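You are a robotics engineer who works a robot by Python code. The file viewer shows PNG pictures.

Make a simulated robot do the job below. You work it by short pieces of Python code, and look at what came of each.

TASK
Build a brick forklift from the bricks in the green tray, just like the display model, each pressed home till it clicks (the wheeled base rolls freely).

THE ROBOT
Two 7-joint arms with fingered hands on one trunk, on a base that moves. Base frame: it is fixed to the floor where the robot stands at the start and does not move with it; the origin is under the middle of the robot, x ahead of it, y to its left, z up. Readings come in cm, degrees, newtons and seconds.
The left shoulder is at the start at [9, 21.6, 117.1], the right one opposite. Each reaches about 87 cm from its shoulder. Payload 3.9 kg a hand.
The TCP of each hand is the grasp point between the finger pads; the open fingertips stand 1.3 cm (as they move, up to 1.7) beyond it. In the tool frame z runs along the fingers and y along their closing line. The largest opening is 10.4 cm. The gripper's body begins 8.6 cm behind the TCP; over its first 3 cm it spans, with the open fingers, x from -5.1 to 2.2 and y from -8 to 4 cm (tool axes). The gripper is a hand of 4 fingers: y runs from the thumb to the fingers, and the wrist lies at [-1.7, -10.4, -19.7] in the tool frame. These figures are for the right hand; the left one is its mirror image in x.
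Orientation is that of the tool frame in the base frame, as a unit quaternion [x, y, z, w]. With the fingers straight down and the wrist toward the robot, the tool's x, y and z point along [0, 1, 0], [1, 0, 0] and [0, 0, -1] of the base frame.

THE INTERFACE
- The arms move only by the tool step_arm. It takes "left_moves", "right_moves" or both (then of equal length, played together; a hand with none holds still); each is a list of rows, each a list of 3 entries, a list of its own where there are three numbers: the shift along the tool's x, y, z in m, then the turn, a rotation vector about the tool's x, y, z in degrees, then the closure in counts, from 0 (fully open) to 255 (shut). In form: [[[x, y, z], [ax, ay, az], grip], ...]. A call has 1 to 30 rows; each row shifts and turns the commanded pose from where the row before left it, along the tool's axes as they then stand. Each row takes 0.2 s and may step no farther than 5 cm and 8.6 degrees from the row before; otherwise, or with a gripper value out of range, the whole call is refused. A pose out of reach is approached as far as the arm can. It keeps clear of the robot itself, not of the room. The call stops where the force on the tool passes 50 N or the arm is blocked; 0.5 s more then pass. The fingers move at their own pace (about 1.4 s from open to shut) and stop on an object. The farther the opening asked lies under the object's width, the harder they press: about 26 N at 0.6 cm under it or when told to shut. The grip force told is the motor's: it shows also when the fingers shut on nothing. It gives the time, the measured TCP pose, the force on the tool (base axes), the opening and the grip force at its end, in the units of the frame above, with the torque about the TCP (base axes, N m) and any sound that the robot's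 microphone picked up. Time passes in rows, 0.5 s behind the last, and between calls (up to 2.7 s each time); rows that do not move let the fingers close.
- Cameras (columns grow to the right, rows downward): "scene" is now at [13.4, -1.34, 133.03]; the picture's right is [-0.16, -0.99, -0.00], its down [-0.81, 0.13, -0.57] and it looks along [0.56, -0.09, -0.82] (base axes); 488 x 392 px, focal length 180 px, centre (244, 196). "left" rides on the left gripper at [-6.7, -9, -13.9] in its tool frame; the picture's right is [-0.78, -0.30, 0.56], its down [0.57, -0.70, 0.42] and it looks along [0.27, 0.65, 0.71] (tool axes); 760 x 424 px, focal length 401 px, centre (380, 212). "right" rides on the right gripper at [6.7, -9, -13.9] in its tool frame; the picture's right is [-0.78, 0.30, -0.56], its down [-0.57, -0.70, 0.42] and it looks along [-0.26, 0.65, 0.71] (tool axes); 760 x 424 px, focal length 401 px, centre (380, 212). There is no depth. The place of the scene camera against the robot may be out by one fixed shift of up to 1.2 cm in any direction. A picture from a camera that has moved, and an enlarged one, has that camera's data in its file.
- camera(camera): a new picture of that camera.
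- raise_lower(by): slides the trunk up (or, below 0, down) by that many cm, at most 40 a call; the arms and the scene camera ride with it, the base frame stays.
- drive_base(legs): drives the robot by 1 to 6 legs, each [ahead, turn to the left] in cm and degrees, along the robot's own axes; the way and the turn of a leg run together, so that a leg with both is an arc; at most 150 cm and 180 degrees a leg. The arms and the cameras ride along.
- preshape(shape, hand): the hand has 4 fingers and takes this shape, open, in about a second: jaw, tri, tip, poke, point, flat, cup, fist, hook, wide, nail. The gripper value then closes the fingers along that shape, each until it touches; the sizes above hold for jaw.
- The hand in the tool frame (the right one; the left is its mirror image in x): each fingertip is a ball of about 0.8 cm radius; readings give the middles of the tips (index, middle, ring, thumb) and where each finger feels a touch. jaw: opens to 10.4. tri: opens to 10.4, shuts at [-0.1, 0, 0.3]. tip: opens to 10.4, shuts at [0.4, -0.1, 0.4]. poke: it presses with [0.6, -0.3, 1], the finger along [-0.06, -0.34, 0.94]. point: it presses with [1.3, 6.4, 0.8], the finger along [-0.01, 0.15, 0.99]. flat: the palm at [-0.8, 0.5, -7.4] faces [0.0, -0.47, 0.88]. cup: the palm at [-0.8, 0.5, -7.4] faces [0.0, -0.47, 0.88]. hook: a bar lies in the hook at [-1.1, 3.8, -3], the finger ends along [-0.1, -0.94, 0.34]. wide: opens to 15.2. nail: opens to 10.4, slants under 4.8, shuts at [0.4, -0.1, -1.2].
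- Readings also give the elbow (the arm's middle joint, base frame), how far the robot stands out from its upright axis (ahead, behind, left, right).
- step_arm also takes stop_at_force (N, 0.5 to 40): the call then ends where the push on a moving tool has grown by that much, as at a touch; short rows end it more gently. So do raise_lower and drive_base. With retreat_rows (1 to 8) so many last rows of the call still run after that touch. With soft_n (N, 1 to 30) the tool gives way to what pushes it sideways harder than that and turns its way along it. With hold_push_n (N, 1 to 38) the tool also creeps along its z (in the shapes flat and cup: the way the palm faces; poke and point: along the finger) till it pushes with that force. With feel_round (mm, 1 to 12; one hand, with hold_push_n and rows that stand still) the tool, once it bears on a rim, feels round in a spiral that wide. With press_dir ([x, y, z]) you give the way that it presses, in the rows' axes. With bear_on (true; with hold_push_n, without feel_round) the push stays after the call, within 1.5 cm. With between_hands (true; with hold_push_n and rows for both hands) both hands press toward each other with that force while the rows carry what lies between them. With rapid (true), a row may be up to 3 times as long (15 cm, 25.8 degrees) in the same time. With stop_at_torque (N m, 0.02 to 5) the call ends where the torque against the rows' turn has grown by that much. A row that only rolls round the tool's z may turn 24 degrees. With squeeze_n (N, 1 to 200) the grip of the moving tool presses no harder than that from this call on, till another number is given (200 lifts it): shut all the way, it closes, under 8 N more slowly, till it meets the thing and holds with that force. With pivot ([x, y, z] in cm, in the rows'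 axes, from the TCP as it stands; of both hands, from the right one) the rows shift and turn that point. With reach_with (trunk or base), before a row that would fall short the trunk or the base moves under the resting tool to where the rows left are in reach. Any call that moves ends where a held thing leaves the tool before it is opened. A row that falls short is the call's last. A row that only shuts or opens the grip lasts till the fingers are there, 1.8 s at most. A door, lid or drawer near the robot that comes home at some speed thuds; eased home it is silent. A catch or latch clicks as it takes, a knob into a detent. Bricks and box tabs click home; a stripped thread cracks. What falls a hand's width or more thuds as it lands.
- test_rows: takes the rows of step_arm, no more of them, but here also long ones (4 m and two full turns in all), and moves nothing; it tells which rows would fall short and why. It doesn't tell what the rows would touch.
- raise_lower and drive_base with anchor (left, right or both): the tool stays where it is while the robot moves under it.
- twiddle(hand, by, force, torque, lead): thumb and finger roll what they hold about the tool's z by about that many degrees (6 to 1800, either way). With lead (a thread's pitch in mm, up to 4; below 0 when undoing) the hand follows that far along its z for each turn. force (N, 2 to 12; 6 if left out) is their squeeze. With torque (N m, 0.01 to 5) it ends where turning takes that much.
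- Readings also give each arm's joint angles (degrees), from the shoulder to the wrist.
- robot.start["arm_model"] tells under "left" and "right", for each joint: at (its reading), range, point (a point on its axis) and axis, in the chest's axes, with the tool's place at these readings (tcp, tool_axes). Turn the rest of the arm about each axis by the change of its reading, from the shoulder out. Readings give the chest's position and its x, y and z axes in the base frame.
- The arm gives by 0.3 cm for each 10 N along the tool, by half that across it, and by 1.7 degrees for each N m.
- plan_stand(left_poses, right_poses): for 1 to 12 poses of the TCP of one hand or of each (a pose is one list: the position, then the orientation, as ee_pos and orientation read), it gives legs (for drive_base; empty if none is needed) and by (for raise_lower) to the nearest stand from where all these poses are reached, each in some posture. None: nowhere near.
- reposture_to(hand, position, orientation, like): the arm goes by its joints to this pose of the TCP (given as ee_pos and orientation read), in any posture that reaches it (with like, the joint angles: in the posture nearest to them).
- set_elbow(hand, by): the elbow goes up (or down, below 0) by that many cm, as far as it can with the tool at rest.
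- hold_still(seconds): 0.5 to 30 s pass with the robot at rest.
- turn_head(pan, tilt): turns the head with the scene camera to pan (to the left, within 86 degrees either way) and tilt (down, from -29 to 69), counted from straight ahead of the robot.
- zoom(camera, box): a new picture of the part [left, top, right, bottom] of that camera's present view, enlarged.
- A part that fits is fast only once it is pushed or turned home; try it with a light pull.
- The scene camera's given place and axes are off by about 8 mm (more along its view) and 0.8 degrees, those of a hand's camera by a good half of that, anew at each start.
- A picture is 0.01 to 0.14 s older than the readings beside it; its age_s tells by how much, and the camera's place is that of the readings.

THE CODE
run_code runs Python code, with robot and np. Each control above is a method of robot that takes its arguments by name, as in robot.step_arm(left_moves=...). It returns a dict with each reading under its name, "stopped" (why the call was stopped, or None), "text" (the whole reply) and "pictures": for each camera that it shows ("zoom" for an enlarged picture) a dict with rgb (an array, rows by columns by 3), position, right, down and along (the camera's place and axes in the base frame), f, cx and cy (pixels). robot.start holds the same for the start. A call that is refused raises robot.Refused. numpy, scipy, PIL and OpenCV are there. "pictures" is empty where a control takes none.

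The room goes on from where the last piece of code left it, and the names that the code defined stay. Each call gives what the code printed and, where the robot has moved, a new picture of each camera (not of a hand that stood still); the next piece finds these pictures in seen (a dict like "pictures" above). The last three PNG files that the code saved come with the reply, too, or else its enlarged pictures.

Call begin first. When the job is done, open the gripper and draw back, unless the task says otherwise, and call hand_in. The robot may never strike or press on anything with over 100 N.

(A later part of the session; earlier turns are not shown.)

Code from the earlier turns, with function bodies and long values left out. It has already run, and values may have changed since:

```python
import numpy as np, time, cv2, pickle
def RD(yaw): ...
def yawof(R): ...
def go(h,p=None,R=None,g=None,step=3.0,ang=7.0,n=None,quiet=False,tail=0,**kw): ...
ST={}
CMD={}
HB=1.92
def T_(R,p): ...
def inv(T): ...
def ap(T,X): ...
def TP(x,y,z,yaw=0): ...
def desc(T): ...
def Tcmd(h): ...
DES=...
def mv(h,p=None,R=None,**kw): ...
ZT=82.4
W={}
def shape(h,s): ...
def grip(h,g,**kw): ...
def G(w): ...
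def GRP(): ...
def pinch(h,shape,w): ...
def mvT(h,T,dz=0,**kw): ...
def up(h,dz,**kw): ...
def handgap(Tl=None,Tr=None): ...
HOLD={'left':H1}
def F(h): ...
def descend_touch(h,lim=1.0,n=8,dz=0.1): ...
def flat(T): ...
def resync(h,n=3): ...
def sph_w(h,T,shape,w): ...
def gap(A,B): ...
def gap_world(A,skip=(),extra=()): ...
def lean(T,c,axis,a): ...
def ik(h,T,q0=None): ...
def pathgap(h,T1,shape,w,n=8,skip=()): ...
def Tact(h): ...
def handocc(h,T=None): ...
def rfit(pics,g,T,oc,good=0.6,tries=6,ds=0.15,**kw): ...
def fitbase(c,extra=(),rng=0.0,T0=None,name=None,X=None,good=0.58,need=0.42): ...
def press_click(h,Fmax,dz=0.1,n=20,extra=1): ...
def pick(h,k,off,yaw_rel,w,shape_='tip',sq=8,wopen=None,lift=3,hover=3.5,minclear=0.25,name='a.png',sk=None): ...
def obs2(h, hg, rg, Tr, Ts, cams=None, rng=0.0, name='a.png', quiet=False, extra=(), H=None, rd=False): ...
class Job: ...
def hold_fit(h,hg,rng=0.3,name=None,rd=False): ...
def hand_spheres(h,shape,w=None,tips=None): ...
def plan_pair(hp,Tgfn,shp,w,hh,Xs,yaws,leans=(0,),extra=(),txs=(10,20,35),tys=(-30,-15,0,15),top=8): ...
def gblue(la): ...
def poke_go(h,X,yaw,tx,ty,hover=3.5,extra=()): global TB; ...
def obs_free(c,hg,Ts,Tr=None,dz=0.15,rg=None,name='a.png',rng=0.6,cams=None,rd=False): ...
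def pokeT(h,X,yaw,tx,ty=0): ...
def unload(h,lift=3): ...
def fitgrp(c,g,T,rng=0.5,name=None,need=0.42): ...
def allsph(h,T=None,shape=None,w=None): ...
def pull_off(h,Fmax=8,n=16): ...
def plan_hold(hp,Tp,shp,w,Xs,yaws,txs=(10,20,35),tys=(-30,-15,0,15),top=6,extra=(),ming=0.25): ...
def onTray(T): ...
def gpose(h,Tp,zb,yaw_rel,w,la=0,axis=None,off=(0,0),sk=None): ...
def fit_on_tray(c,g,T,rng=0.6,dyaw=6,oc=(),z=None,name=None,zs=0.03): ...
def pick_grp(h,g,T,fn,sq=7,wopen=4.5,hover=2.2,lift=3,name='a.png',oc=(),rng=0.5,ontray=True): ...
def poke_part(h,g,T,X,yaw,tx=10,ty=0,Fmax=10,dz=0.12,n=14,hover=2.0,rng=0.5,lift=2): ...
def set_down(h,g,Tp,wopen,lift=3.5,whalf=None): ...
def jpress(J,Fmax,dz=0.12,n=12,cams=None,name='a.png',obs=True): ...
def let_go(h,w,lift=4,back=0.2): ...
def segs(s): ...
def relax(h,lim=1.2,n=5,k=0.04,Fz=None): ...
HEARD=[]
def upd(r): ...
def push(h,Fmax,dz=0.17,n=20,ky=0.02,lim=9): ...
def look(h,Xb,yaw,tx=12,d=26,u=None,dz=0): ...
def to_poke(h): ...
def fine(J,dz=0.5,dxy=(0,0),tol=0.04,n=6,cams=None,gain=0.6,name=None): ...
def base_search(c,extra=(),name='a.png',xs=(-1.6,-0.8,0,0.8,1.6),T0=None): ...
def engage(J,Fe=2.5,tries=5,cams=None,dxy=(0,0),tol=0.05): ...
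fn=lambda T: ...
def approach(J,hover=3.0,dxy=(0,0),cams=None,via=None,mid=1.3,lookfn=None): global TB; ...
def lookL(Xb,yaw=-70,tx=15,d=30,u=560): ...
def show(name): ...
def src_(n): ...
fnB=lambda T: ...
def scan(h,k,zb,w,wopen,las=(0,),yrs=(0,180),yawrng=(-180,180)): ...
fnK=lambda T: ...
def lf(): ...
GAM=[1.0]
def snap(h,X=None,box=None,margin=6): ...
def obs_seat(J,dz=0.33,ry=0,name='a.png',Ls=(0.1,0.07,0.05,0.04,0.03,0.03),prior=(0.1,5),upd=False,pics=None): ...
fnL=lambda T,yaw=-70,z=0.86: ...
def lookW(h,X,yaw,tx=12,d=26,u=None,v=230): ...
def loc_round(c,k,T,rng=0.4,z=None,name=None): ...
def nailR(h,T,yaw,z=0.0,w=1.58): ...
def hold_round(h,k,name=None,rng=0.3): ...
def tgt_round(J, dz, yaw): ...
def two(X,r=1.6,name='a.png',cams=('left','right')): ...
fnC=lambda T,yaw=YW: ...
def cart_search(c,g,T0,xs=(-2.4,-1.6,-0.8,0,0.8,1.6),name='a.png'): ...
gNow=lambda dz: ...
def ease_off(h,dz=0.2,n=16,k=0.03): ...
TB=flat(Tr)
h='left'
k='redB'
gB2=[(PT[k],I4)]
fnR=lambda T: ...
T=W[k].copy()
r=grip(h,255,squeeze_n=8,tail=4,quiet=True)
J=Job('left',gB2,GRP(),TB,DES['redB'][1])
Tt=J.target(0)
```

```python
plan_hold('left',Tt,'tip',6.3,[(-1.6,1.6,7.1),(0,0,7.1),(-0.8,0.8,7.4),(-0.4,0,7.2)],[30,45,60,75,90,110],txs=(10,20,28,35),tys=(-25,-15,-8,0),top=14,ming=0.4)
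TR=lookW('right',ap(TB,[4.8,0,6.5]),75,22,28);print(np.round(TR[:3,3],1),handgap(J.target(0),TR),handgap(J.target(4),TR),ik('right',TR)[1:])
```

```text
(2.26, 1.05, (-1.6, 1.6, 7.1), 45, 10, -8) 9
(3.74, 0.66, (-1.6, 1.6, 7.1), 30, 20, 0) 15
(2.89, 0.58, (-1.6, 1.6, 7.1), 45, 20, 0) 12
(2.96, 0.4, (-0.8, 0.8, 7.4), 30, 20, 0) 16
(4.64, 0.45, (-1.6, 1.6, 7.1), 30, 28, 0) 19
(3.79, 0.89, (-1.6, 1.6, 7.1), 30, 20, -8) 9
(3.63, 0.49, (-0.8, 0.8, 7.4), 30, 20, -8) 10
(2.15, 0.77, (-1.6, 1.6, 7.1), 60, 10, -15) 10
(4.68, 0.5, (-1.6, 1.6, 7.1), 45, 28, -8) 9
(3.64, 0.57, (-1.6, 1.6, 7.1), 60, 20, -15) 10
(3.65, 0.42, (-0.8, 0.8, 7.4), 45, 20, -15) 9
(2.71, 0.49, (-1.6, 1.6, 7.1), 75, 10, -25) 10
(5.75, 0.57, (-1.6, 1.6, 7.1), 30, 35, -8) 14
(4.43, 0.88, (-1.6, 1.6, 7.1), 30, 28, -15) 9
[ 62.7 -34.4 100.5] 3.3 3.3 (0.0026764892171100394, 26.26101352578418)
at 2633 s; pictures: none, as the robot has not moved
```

```python
GAM[0]=0.65;C2=['left','right']
up('left',9.5,step=1.5,quiet=True)
mvT('right',TR,quiet=True,tail=2)
T=J.target(3.0);z=CMD['left'][0][2]
mv('left',[T[0,3]-1,T[1,3]+10,z],T[:3,:3],step=2,ang=5,quiet=True)
pg=pathgap('left',T_(T[:3,:3],[*T[:2,3],z]),'tip',6.3);print(pg);assert pg.min()>1.5
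mv('left',[*T[:2,3],z],T[:3,:3],step=1.5,quiet=True);J.to(3.0,step=1.0)
resync('right');resync('left');hold_fit('left',gB2)
TB=flat(cart_search('left',GRP(),TB,xs=(-0.8,0,0.8),name=None));J.Tr=TB.copy()
J.obs(cams=C2);J.to(3.0);J.obs(cams=C2);J.to(1.1,rot=np.abs(J.a).max()>0.7);J.obs(cams=C2,name='a.png')
```

```text
[3.41 4.65]
resync right [-0.09  0.28 -0.11] [-0.26 -0.13 -0.22]
resync left [-0.03  0.04 -0.13] [-0.01  0.1  -0.1 ]
hold p=(57.65,-25.11,95.22) yaw=-93.94 zax=(0.27,0.05)deg tool [-0.36 -0.12  1.66] 0.88 w 5.93
cart left [0.74, 0.34, 0.27] p=(52.13,-24.58,85.63) yaw=-3.54 zax=(0.07,-0.04)deg
obs d=[-0.092, -0.172, 3.23] rot=[-0.42, 0.08, -0.62] inl=0.82 sd=[0.006, 0.01, 0.009, 0.249, 0.182, 0.107] [left ref inl=0.83 n=2481] [right ref inl=0.56 n=3253] p=(52.13,-24.59,85.63) yaw=-3.53 zax=(0.08,-0.03)deg
obs d=[-0.014, 0.018, 3.025] rot=[0.16, 0.08, -0.14] inl=0.83 sd=[0.005, 0.01, 0.009, 0.241, 0.178, 0.105] [left ref inl=0.83 n=2506] [right ref inl=0.56 n=3254] p=(52.15,-24.63,85.60) yaw=-3.38 zax=(0.01,0.06)deg
obs d=[0.0, -0.173, 1.043] rot=[-0.08, 0.14, -0.19] inl=0.81 sd=[0.005, 0.009, 0.009, 0.249, 0.17, 0.106] [left ref inl=0.8 n=2359] [right ref inl=0.55 n=3119] p=(52.16,-24.47,85.65) yaw=-3.39 zax=(0.03,0.06)deg
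at 2650 s; pictures: scene, right, left, a.png
```

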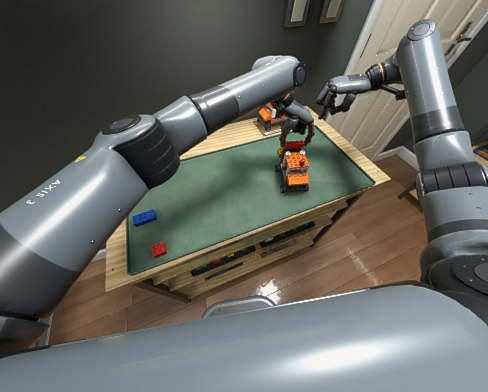

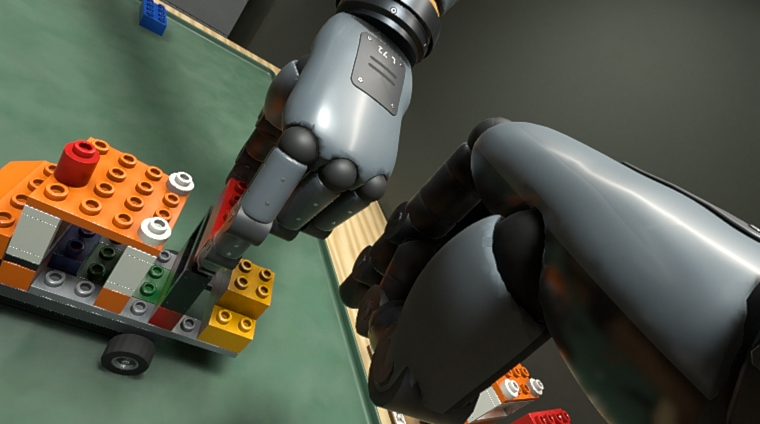

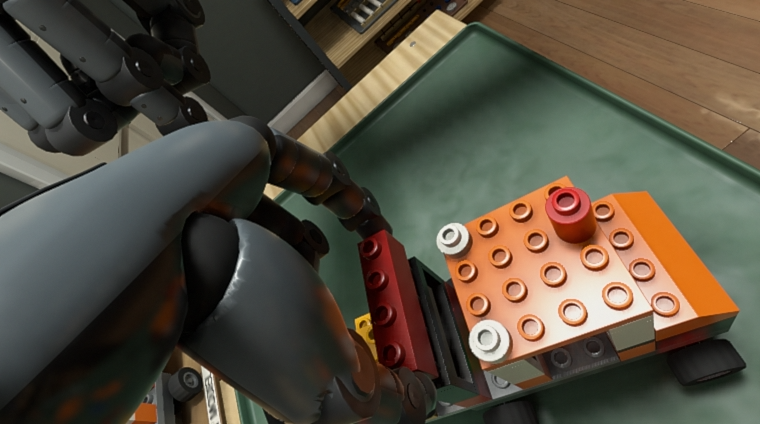

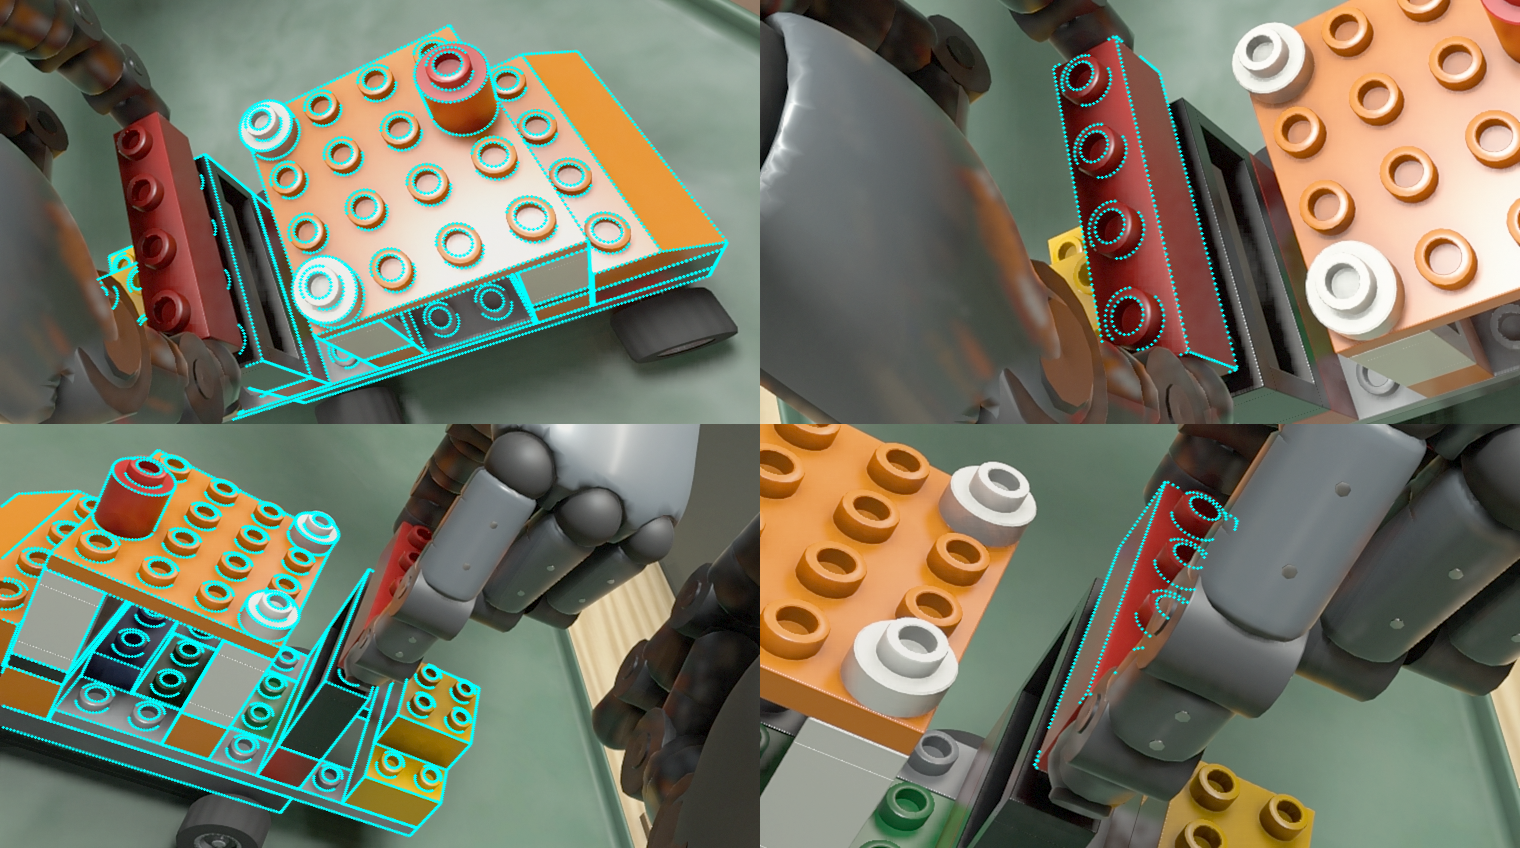

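```python
TB=flat(J.Tr);H2=HOLD['left'].copy()
Xh=(-1.6,1.6,7.1);yw,tx=30,20
Th=pokeT('right',ap(TB,Xh),yw,tx,0)
T1=Tcmd('right').copy();T1[:3,3]=[57,-40,102];print(pathgap('right',T1,'poke',0));mvT('right',T1,quiet=True)
T2=Th.copy();T2[:3,3]+=[-0.5,-11,7];pg=pathgap('right',T2,'poke',0);print(pg,ik('right',T2)[1:]);assert pg.min()>1.5;mvT('right',T2,quiet=True)
T3=TP(0,0,4.5)@Th;pg=pathgap('right',T3,'poke',0);print(pg,ik('right',T3)[1:],handgap(None,Th),handgap(J.target(0),Th));assert pg.min()>1.0
mvT('right',T3,quiet=True,tail=2,step=1.5);resync('right')
Tr_=cart_search('right',GRP(),TB,xs=(-0.4,0.4),name='a.png')
```

```text
[ 3.54 10.51]
[7.23 9.29] (0.003914039612606509, 13.26683335171802)
[3.   2.64] (0.006139951709158599, 4.549686517653612) 3.8 3.7
resync right [-0.11 -0.07 -0.  ] [ 0.21 -0.11  0.33]
cart right [0.82, 0.82] p=(52.06,-24.75,85.58) yaw=-3.39 zax=(0.22,0.08)deg
at 2657 s; pictures: scene, right, a.png
```

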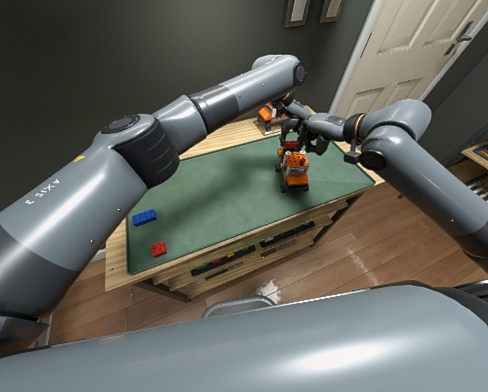

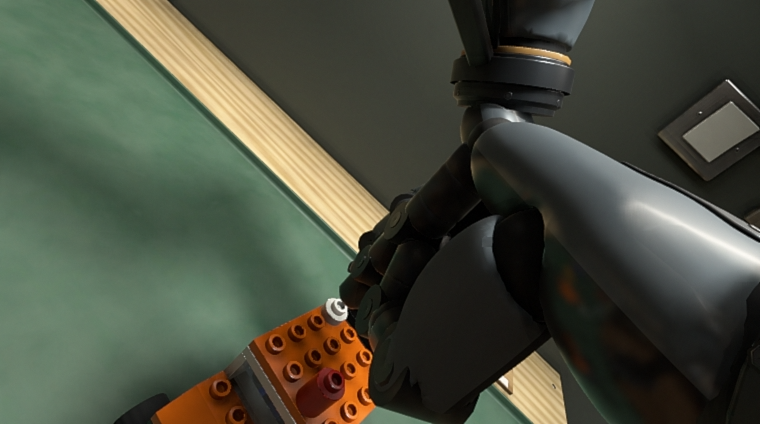

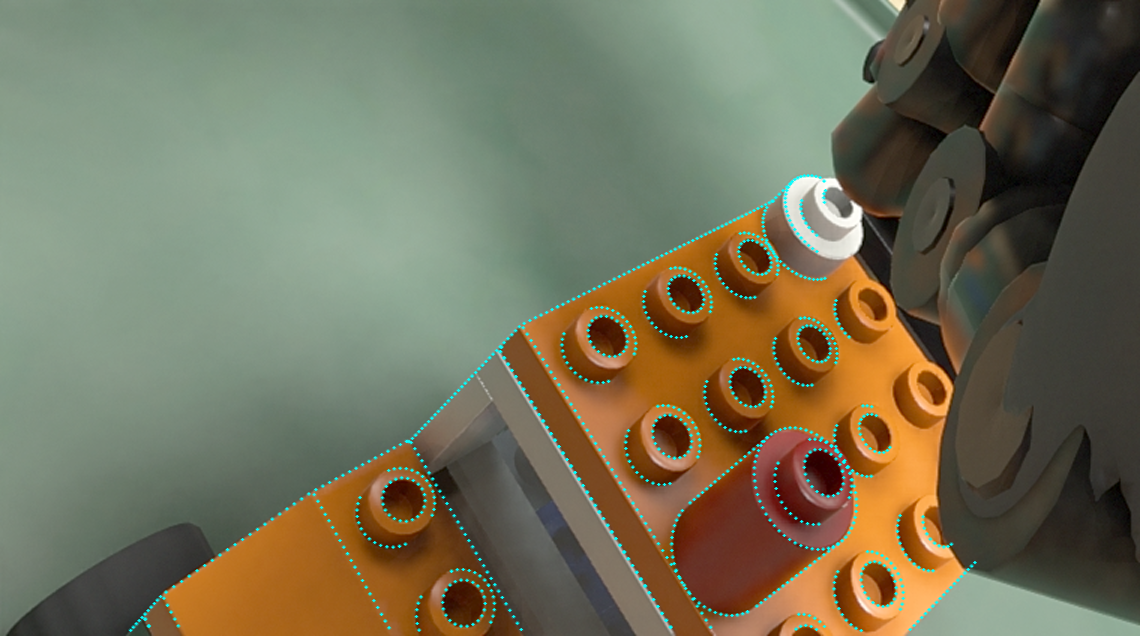

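```python
Th=pokeT('right',ap(flat(Tr_),Xh),yw,tx,0)
r=mvT('right',Th,1.5,quiet=True,tail=2,step=0.6,stop_at_force=2);assert not r['stopped']
Tr_=cart_search('right',GRP(),flat(Tr_),xs=(0,),name=None);Th=pokeT('right',ap(flat(Tr_),Xh),yw,tx,0)
r=mvT('right',Th,0.4,quiet=True,tail=2,step=0.4,stop_at_force=2);print(r['stopped'],F('right'),r.get('right_touch'))
descend_touch('right',lim=2.0,n=10,dz=0.1);r=go('right',tail=2,quiet=True);print(r.get('right_touch'))
relax('right',lim=0.7,Fz=5)
HOLD['left']=H2.copy();J.obs(cams=['left'],name='a.png',rng=0.3);print(HOLD['left'][:3,3]-H2[:3,3])
```

```text
cart right [0.83] p=(51.99,-24.64,85.61) yaw=-3.13 zax=(0.24,0.15)deg
None [ 0.44 -0.13  0.05] None
touch after 8 F [0.19 1.23 2.34] M [0.06, 0.01, -0.02] {}
[[0.62, -0.7, 0.68], None, None, [-0.33, -1.86, -1.95]]
relax right [-0.22  2.03  5.48]
obs d=[0.879, -0.046, 1.118] rot=[0.45, 0.12, -0.04] inl=0.88 sd=[0.021, 0.037, 0.05, 0.433, 0.261, 0.207] [left ref inl=0.74 n=2033] p=(51.27,-24.54,85.58) yaw=-3.23 zax=(0.07,-0.02)deg
[ 0.01 -0.02  0.  ]
at 2676 s; pictures: scene, right, a.png
```

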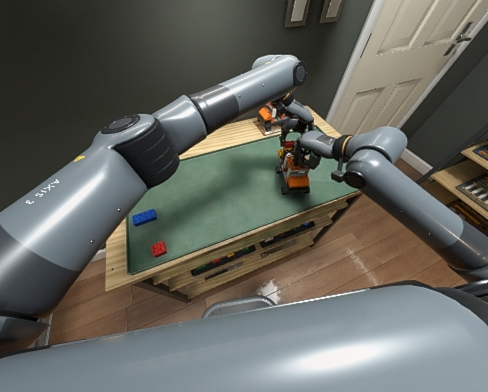

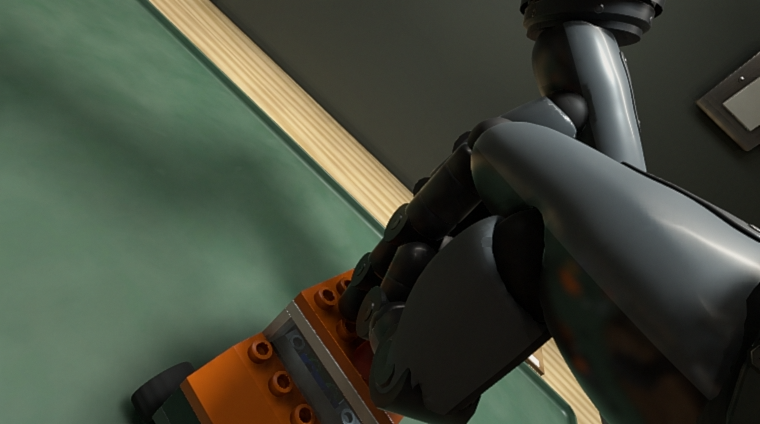

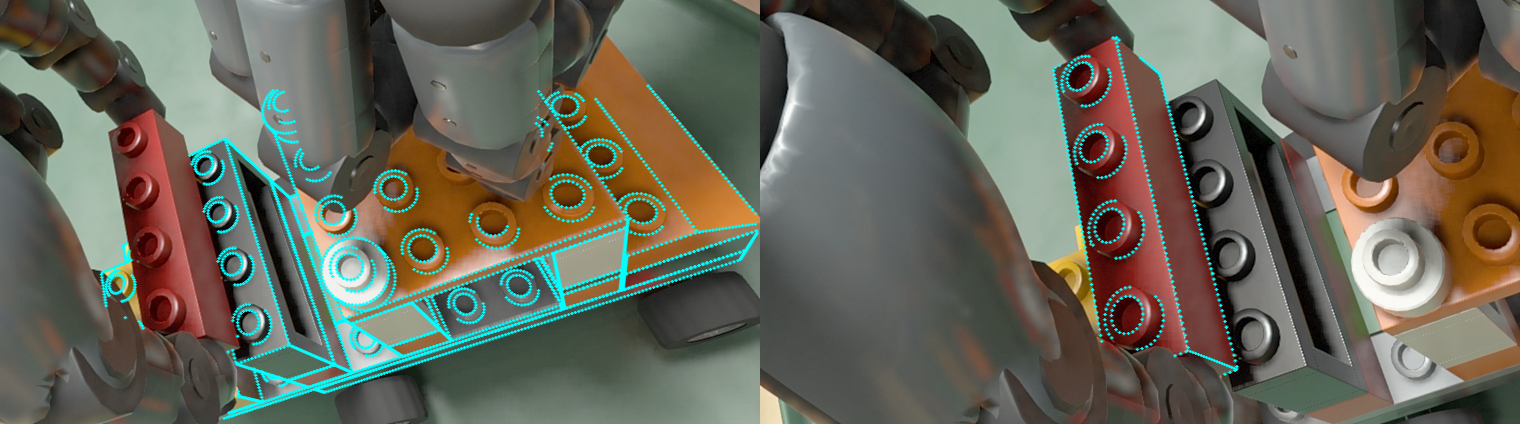

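```python
r=go('right',tail=2,quiet=True);print(r.get('right_touch'),F('right'))
ease_off('right',dz=0.12)
up('right',3.5,step=0.6,quiet=True,tail=2)
Tr_=cart_search('right',GRP(),TP(51.2,-24.6,85.6,-3.2),xs=(-0.8,0,0.8),name='a.png')
print(ST['right_fingertips'],HEARD[-3:])
```

```text
[[0.88, -0.86, 0.55], None, None, [-0.5, -1.87, -1.95]] [0.08 1.93 5.1 ]
[[0.1, 1.0, 4.8], [0.1, 1.6, 2.8], [0.6, 1.2, 1.5], [-0.1, -0.0, 0.5]]
cart right [0.84, 0.4, 0.38] p=(51.89,-24.64,85.55) yaw=-3.01 zax=(0.38,0.17)deg
[[0.72, 0.03, 0.29], [-1.19, -0.34, -4.63], [-2.96, -0.67, -5.37], [0.61, -0.31, -4.05]] [(2420.9, 'click'), (2489.6, 'click'), (2566.4, 'click')]
at 2683 s; pictures: scene, right, a.png
```

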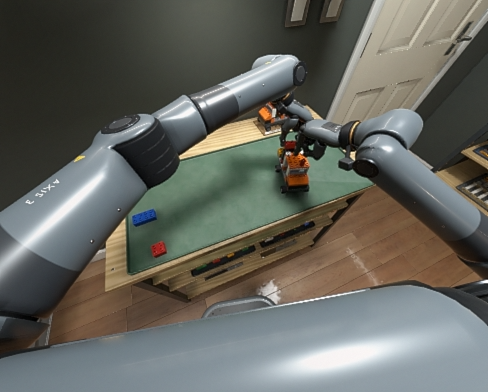

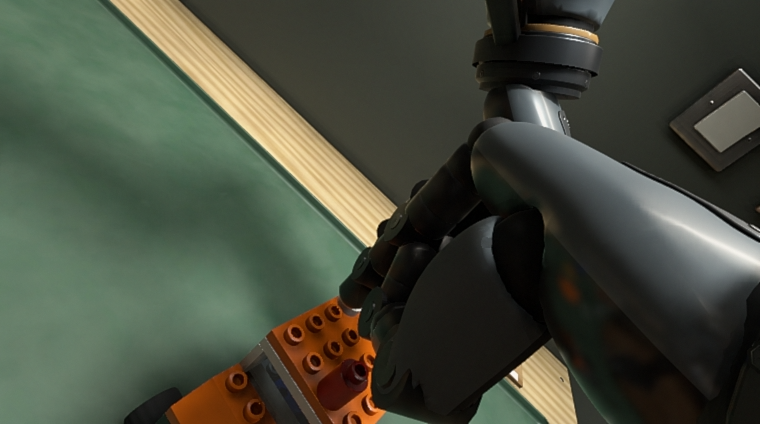

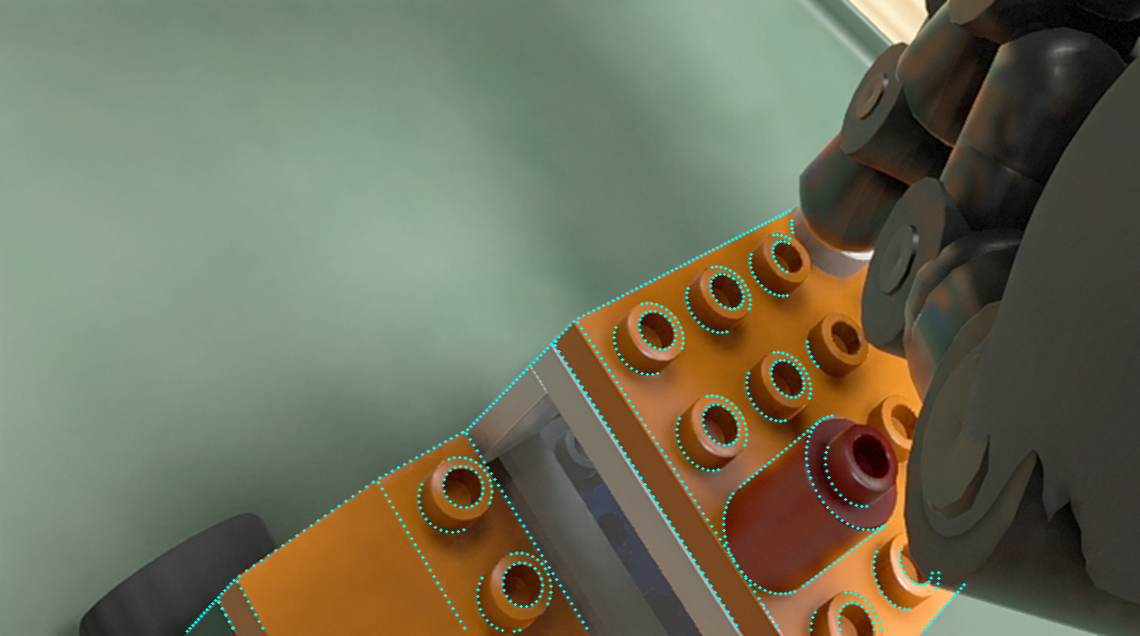

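```python
Xh=(-2.4,-0.8,7.04+HB+0.37);yw,tx=68,20
TBr=flat(Tr_);Th=pokeT('right',ap(TBr,Xh),yw,tx,0)
T3=TP(0,0,2.5)@Th;up('right',1.5,quiet=True)
pg=pathgap('right',T3,'poke',0);print(pg,ik('right',T3)[1:],handgap(None,Th),handgap(TP(0,0,-1.5)@Tcmd('left'),Th));assert pg.min()>1.2
mvT('right',T3,quiet=True,tail=2,step=1.0,ang=4);resync('right')
Tr_=cart_search('right',GRP(),TBr,xs=(0,),name=None);Th=pokeT('right',ap(flat(Tr_),Xh),yw,tx,0)
r=mvT('right',Th,0.7,quiet=True,tail=2,step=0.5,stop_at_force=2);assert not r['stopped']
Tr_=cart_search('right',GRP(),flat(Tr_),xs=(0,),name=None);Th=pokeT('right',ap(flat(Tr_),Xh),yw,tx,0)
r=mvT('right',Th,0.15,quiet=True,tail=2,step=0.3,stop_at_force=2);print(r['stopped'],F('right'),r.get('right_touch'))
descend_touch('right',lim=1.0,n=10,dz=0.08);r=go('right',tail=2,quiet=True);print(r.get('right_touch'))
two(ap(TBr,Xh),r=2.5)
```

```text
[2.94 2.46] (0.0008257541353469923, 26.61095224049322) 3.0 3.0
resync right [ 0.12 -0.14  0.05] [-0.11  0.23 -0.42]
cart right [0.82] p=(51.93,-24.72,85.61) yaw=-3.07 zax=(0.05,0.09)deg
cart right [0.79] p=(51.96,-24.85,85.41) yaw=-3.16 zax=(0.33,-0.07)deg
None [-0.13  0.    0.22] None
touch after 2 F [0.21 0.13 1.94] M [0.0, 0.0, 0.01] {}
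[[1.1, 0.15, 1.19], None, None, None]
at 2695 s; pictures: scene, right, a.png
```

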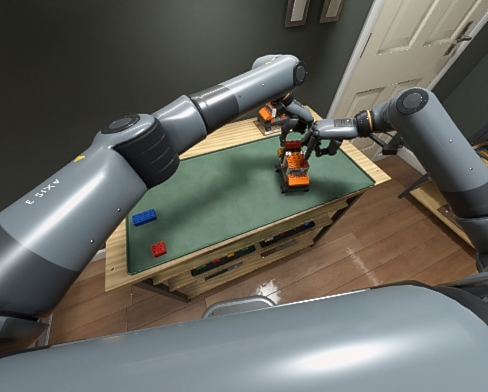

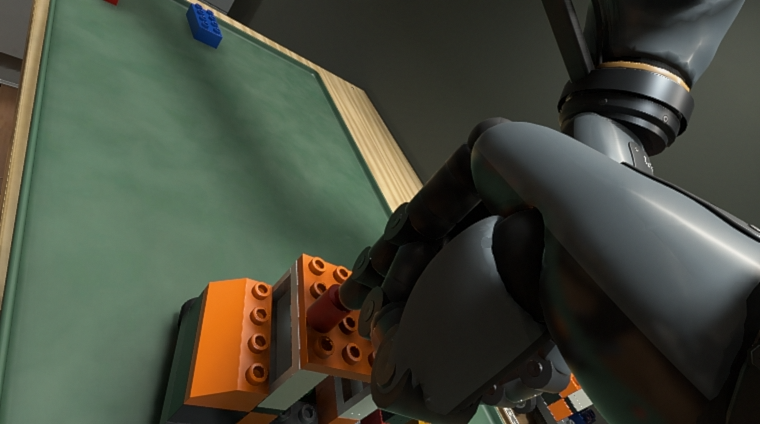

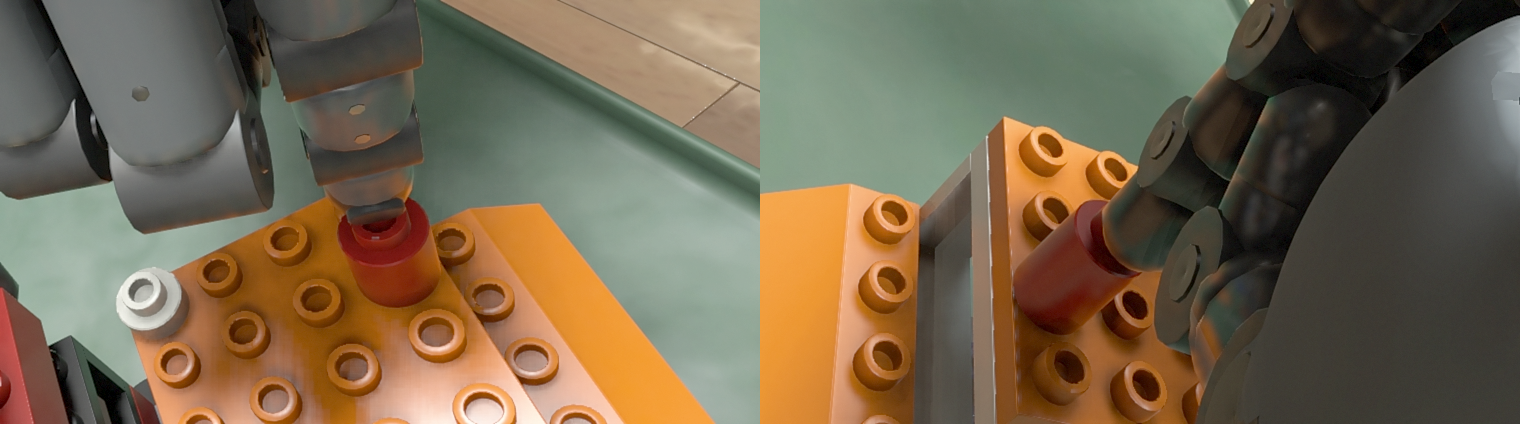

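```python
up('right',-0.1,tail=3,quiet=True);print(F('right'));relax('right',lim=0.7,Fz=4.3,n=3)
C1=['left'];HOLD['left']=H2.copy()
J.Tr=flat(cart_search('left',GRP(),TP(52.05,-24.6,85.6,-3.2),xs=(-0.4,0.4),name=None))
J.obs(cams=C1)
J.to(0.7,rot=False);J.obs(cams=C1);print(HOLD['left'][:3,3]-H2[:3,3])
print(fine(J,0.5,cams=C1,n=5,name='a.png'),F('left'),F('right'),HOLD['left'][:3,3]-H2[:3,3])
```

```text
[0.   0.36 4.74]
relax right [-0.34 -2.26  3.62]
cart left [0.73, 0.73] p=(51.96,-24.41,85.73) yaw=-3.37 zax=(0.13,1.42)deg
obs d=[0.228, -0.435, 0.899] rot=[1.21, 0.24, -0.2] inl=0.88 sd=[0.02, 0.033, 0.045, 0.47, 0.26, 0.24] [left ref inl=0.79 n=2348] p=(51.95,-24.42,85.73) yaw=-3.37 zax=(0.17,1.44)deg
obs d=[0.05, 0.106, 0.763] rot=[1.24, 0.23, -0.21] inl=0.89 sd=[0.02, 0.034, 0.046, 0.486, 0.259, 0.248] [left ref inl=0.8 n=2329] p=(51.90,-24.53,85.67) yaw=-3.38 zax=(0.19,1.49)deg
[0.03 0.05 0.07]
obs d=[-0.089, 0.144, 0.618] rot=[0.42, 0.66, 0.88] inl=0.88 sd=[0.019, 0.034, 0.044, 0.474, 0.252, 0.237] [left ref inl=0.81 n=2294] p=(51.94,-24.57,85.64) yaw=-3.39 zax=(0.10,0.93)deg
obs d=[-0.182, -0.233, 0.572] rot=[3.34, -0.27, -0.14] inl=0.89 sd=[0.022, 0.035, 0.055, 0.424, 0.26, 0.206] [left ref inl=0.79 n=2244] p=(52.16,-24.44,85.71) yaw=-3.42 zax=(0.23,2.72)deg
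obs d=[-0.186, -0.059, 0.565] rot=[3.4, -0.49, 0.93] inl=0.9 sd=[0.024, 0.037, 0.057, 0.437, 0.269, 0.216] [left ref inl=0.8 n=2273] p=(52.22,-24.48,85.69) yaw=-3.45 zax=(0.20,2.82)deg
obs d=[-0.147, 0.012, 0.566] rot=[3.3, -0.28, 0.96] inl=0.92 sd=[0.022, 0.034, 0.053, 0.418, 0.255, 0.201] [left ref inl=0.78 n=2284] p=(52.28,-24.51,85.64) yaw=-3.46 zax=(0.21,2.74)deg
obs d=[-0.168, 0.049, 0.498] rot=[2.27, -1.73, 1.42] inl=0.88 sd=[0.023, 0.035, 0.053, 0.432, 0.246, 0.206] [left ref inl=0.8 n=2276] p=(52.50,-24.35,85.65) yaw=-5.15 zax=(0.26,2.12)deg
False [-0.03 -0.28  0.85] [ 0.26 -0.85  0.18] [ 0.07  0.   -0.01]
at 2707 s; pictures: scene, right, left, a.png
```

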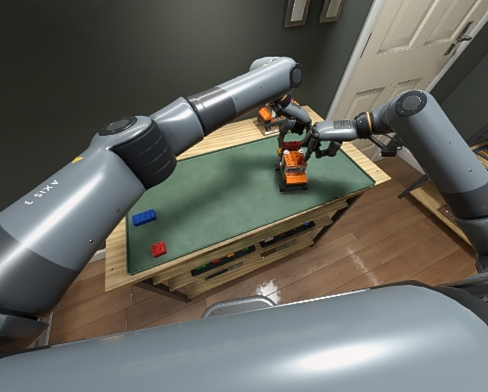

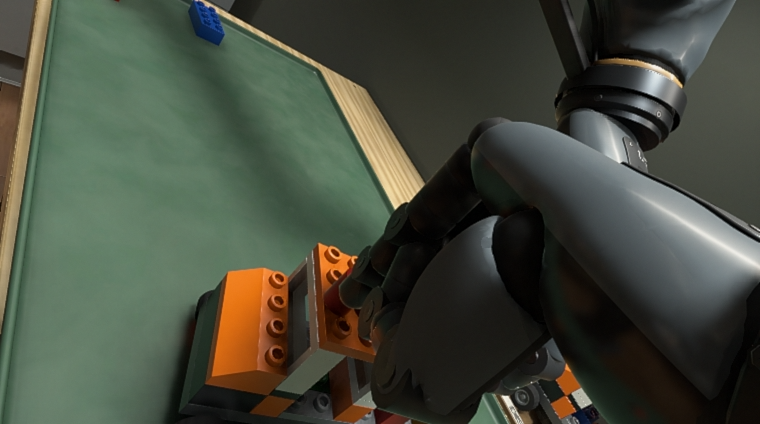

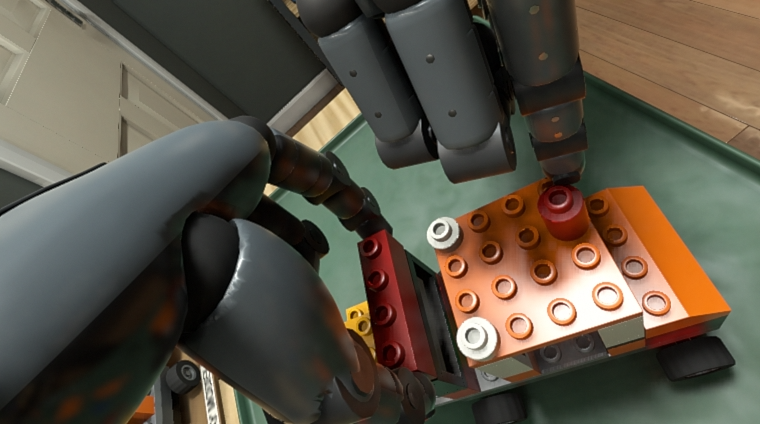

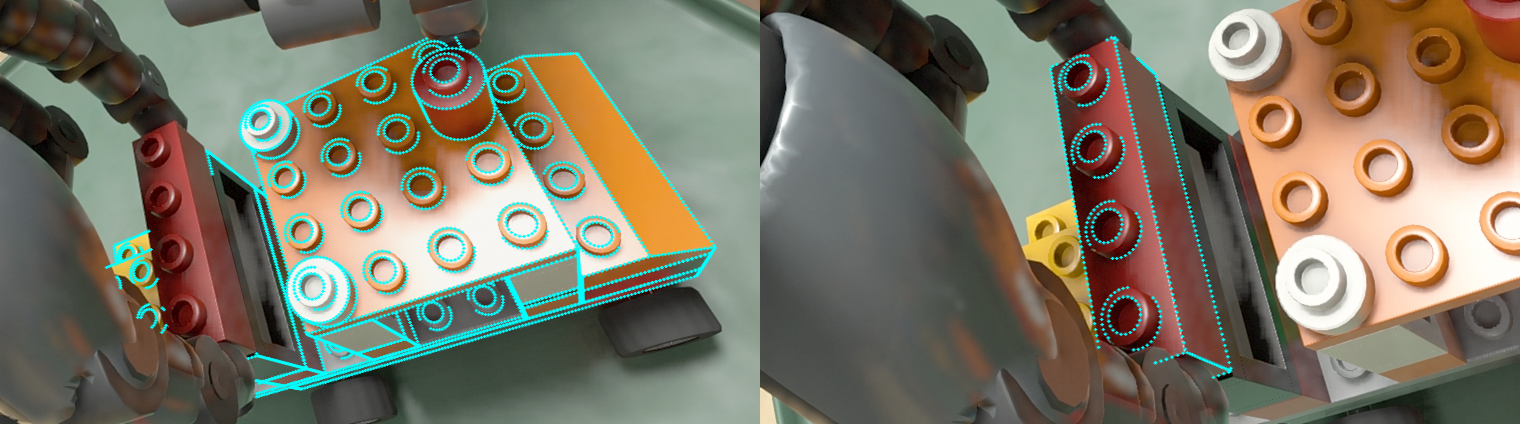

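```python
ty=CMD['right'][1][:,1].copy();ty[2]=0;ty/=np.linalg.norm(ty)
up('left',0.6,step=0.2,tail=2,quiet=True)
go('right',CMD['right'][0]-ty*0.8,step=0.15,tail=2,quiet=True);print(F('right'))
go('right',CMD['right'][0]-ty*0.5+[0,0,2.5],step=0.5,tail=2,quiet=True)
up('left',0.6,step=0.3,tail=2,quiet=True)
Tl=cart_search('left',GRP(),TP(52.5,-24.5,85.6,-5),xs=(-0.8,0,0.8),name='a.png');print(HEARD[-2:])
```

```text
[-0.28 -0.07  0.2 ]
cart left [0.73, 0.32, 0.32] p=(53.72,-24.61,85.54) yaw=-5.23 zax=(0.13,0.08)deg
[(2489.6, 'click'), (2566.4, 'click')]
at 2712 s; pictures: scene, right, left, a.png
```

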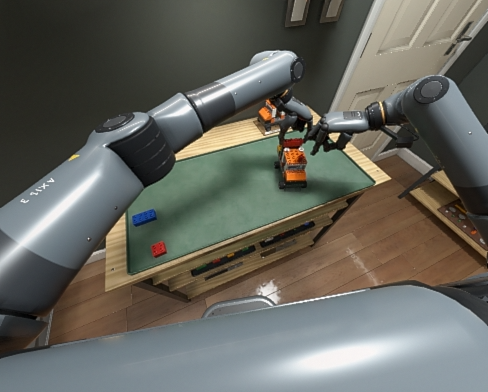

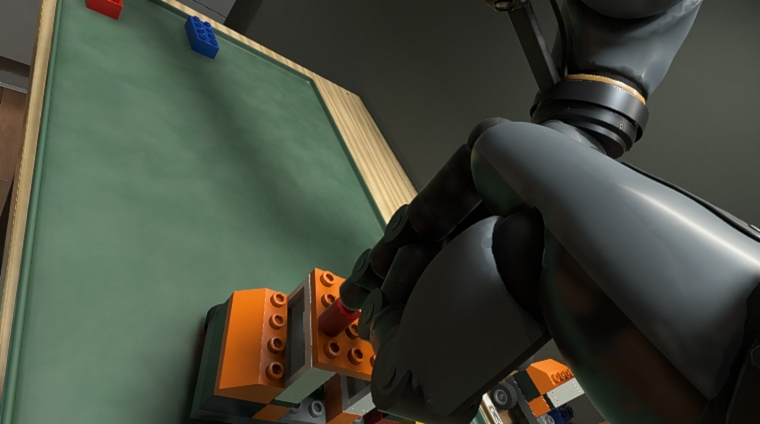

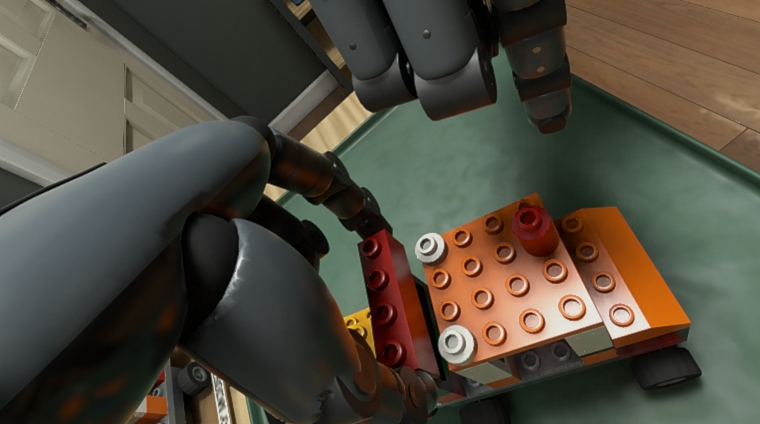

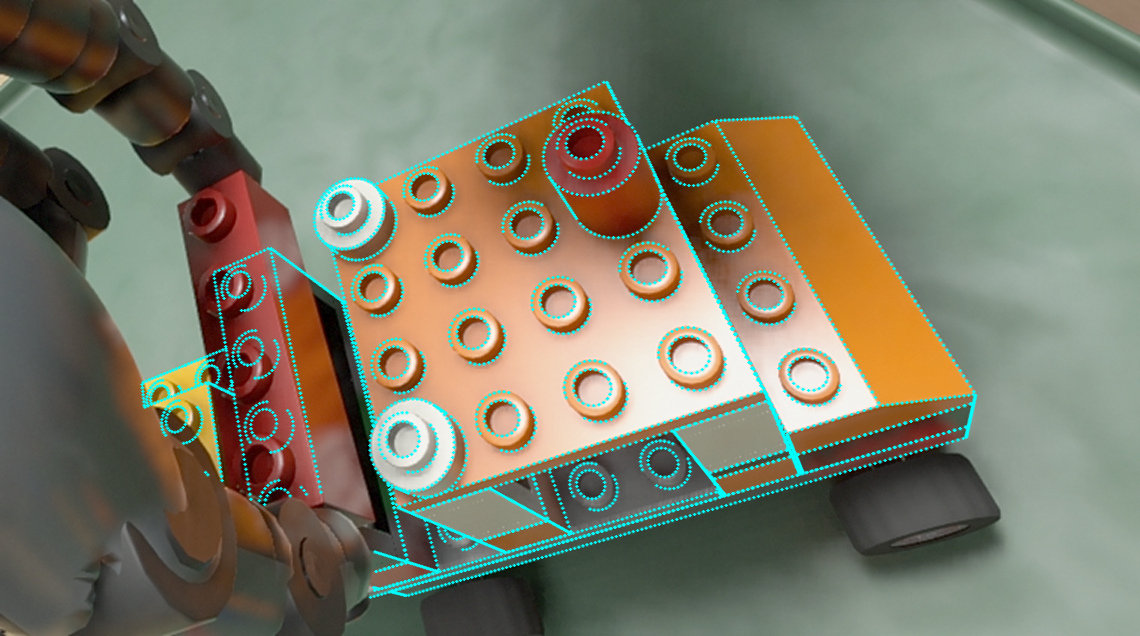

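```python
TB=flat(Tl);J.Tr=TB.copy();HOLD['left']=H2.copy()
Tt=J.target(0);print(desc(Tt),ik('left',Tt)[1:],ik('left',J.target(1.5))[1:])
Xb=ap(TB,[-2.4,-0.8,7.04+1.5]);A=sph_w('left',Tt,'tip',7.5)
for yaw in (40,55,70,85,100):
    for la in (0,12,24):
        R=RD(yaw);T=T_(R,Xb-R@pinch('right','tip',1.56));T=lean(T,Xb,R@np.array([0.27,0.96,0]),-la)
        if (T[:3,2]@R[:,0])>0.01: T=lean(T_(R,Xb-R@pinch('right','tip',1.56)),Xb,R@np.array([0.27,0.96,0]),la)
        B=sph_w('right',T,'tip',3.0)
        print(yaw,la,np.round(T[:3,2],2),'hands',round(gap(A,B),1),'world',round(gap_world(B,skip=('beacon',)),2),np.round(ik('right',T)[1:],1))
```

```text
p=(59.76,-25.23,93.55) yaw=3.24 zax=(-2.79,0.36)deg (0.043799639907329053, 14.278791582381698) (0.030207764188567906, 15.660907702893489)
40 0 [ 0.  0. -1.] hands 1.3 world 0.28 [ 0.  16.5]
40 12 [ 0.17 -0.12 -0.98] hands 2.7 world 0.32 [0.  9.6]
40 24 [ 0.34 -0.23 -0.91] hands 2.3 world 0.36 [0.  4.4]
55 0 [ 0.  0. -1.] hands 1.3 world 0.41 [ 0.  22.2]
55 12 [ 0.2  -0.07 -0.98] hands 2.6 world 0.39 [ 0.  13.9]
55 24 [ 0.38 -0.13 -0.91] hands 2.8 world 0.35 [0.  7.3]
70 0 [ 0.  0. -1.] hands 1.2 world 0.33 [ 0.  28.7]
70 12 [ 0.21 -0.02 -0.98] hands 2.6 world 0.32 [ 0.  19.9]
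70 24 [ 0.41 -0.03 -0.91] hands 3.3 world 0.27 [ 0.  12.6]
85 0 [ 0.  0. -1.] hands 1.5 world 0.36 [ 0.  35.3]
85 12 [ 0.2   0.04 -0.98] hands 2.7 world 0.33 [ 0.  26.9]
85 24 [ 0.4   0.08 -0.91] hands 3.8 world 0.29 [ 0. 20.]
100 0 [ 0.  0. -1.] hands 1.7 world 0.38 [ 0.  33.7]
100 12 [ 0.19  0.09 -0.98] hands 2.8 world 0.33 [ 0.  34.3]
100 24 [ 0.37  0.18 -0.91] hands 4.3 world 0.29 [ 0.  28.5]
at 2712 s; pictures: none, as the robot has not moved
```

```python
def fnH(Tb,yaw=92,la=12):
    Xb=ap(Tb,[-2.4,-0.8,7.04+1.5]);R=RD(yaw);T0=T_(R,Xb-R@pinch('right','tip',1.56))
    T=lean(T0,Xb,R@np.array([0.27,0.96,0]),-la)
    return T if (T[:3,2]@R[:,0])<0.01 else lean(T0,Xb,R@np.array([0.27,0.96,0]),la)
go('right',CMD['right'][0]+[-1,-9,3],quiet=True)
shape('right','tip');grip('right',G(3.0),tail=3,quiet=True);print(ST['right_fingertips'])
J.to(2.0,rot=True)
Tg=fnH(TB);T2=TP(0,-8,5)@Tg;pg=pathgap('right',T2,'tip',3);print(pg);assert pg.min()>2;mvT('right',T2,quiet=True)
T3=TP(0,0,3.2)@Tg;pg=pathgap('right',T3,'tip',3);print(pg,handgap(None,Tg));assert pg.min()>1.0;mvT('right',T3,quiet=True,tail=2,step=1.5);resync('right')
Tr_=cart_search('right',GRP(),TB,xs=(-0.4,0.4),name='a.png')
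```

```text
[[0.92, 2.23, 0.41], [-1.16, -0.44, -4.59], [-2.96, -0.67, -5.37], [0.03, -2.35, 0.29]]
[4.46 5.9 ]
[2.22 2.  ] 3.5
resync right [-0.    0.09  0.16] [ 0.2  -0.03  0.21]
cart right [0.79, 0.79] p=(53.66,-24.68,85.67) yaw=-5.07 zax=(0.10,-0.04)deg
at 2724 s; pictures: scene, right, left, a.png
```

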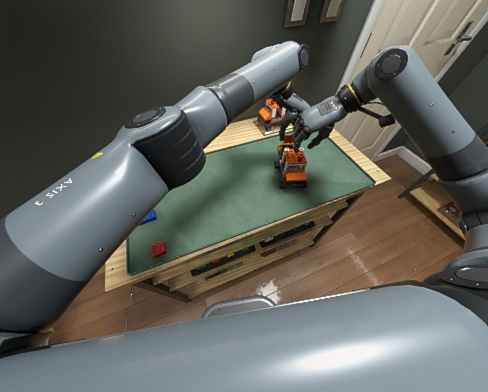

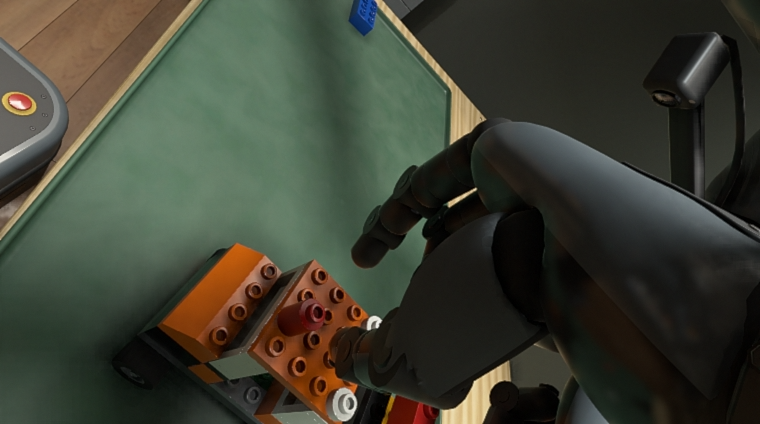

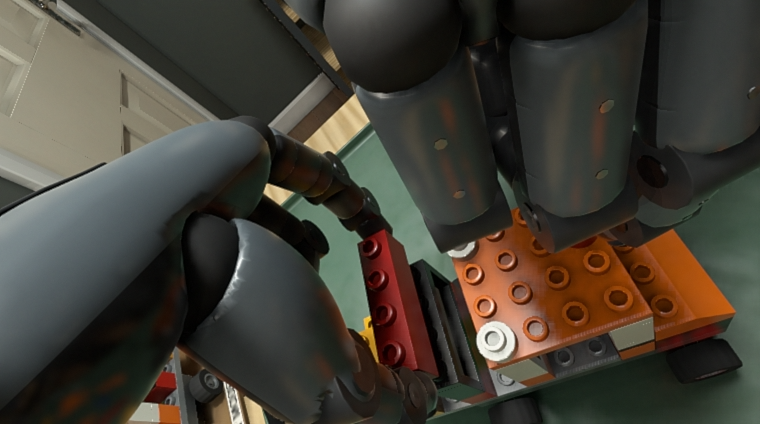

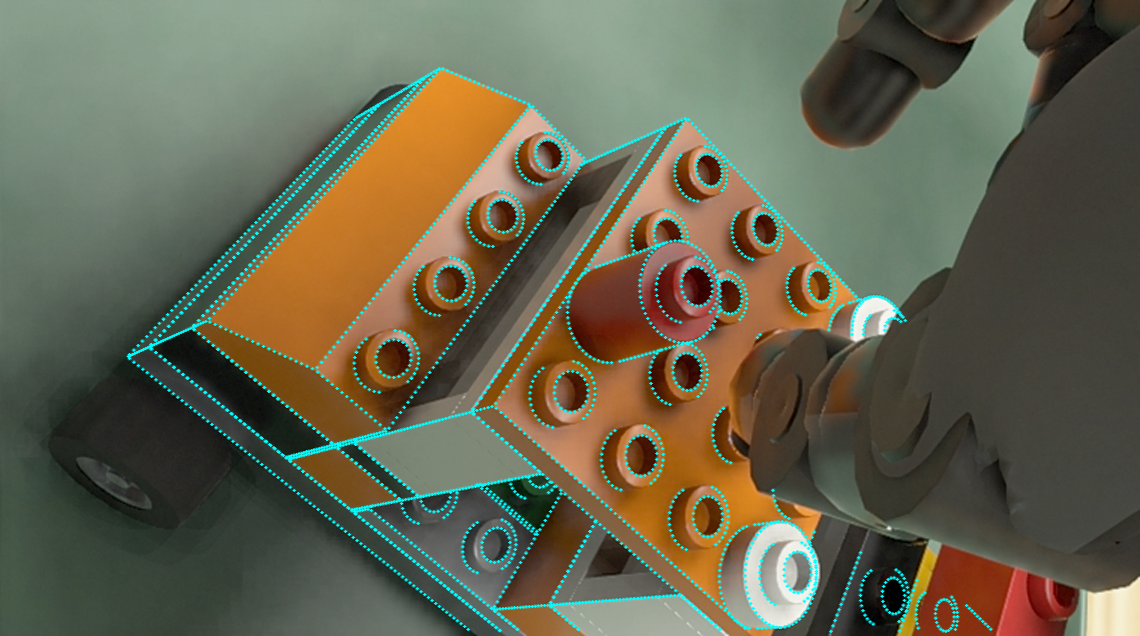

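```python
fnH2=lambda Tb: TP(0,0,0.08)@fnH(flat(Tb))@TP(0.04,0.2,0)
r=mvT('right',fnH2(Tr_),1.3,quiet=True,tail=2,step=0.6,stop_at_force=2);assert not r['stopped']
Tr_=cart_search('right',GRP(),flat(Tr_),xs=(0,),name=None)
r=mvT('right',fnH2(Tr_),0.3,quiet=True,tail=2,step=0.4,stop_at_force=2);assert not r['stopped']
Tr_=cart_search('right',GRP(),flat(Tr_),xs=(0,),name=None)
r=mvT('right',fnH2(Tr_),0.0,quiet=True,tail=3,step=0.3,stop_at_force=2);print(F('right'),r.get('right_touch'))
Tr_=cart_search('right',GRP(),flat(Tr_),xs=(0,),name=None);print(ap(inv(Tcmd('right'))@Tr_,[-2.4,-0.8,8.6]))
r=grip('right',255,squeeze_n=6,tail=4,quiet=True);print(ST['right_gripper_width'],F('right'),r.get('right_touch'))
relax('right',lim=0.5,n=4,k=0.08)
Tr_=cart_search('right',GRP(),flat(Tr_),xs=(0,),name='a.png')
```

```text
cart right [0.79] p=(53.64,-24.64,85.76) yaw=-5.30 zax=(0.06,0.12)deg
cart right [0.78] p=(53.75,-24.70,85.64) yaw=-5.35 zax=(0.09,0.16)deg
[ 0.04  0.12 -0.17] None
cart right [0.78] p=(53.70,-24.56,85.64) yaw=-5.34 zax=(0.13,0.14)deg
[ 0.4  -0.09  0.37]
1.11 [ 0.02 -0.18  0.01] [[0.56, 0.64, 0.49], None, None, [0.13, -0.88, 0.3]]
relax right [ 0.18 -0.07 -0.11]
cart right [0.77] p=(53.76,-24.57,85.66) yaw=-5.20 zax=(0.09,0.15)deg
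at 2731 s; pictures: scene, right, a.png
```

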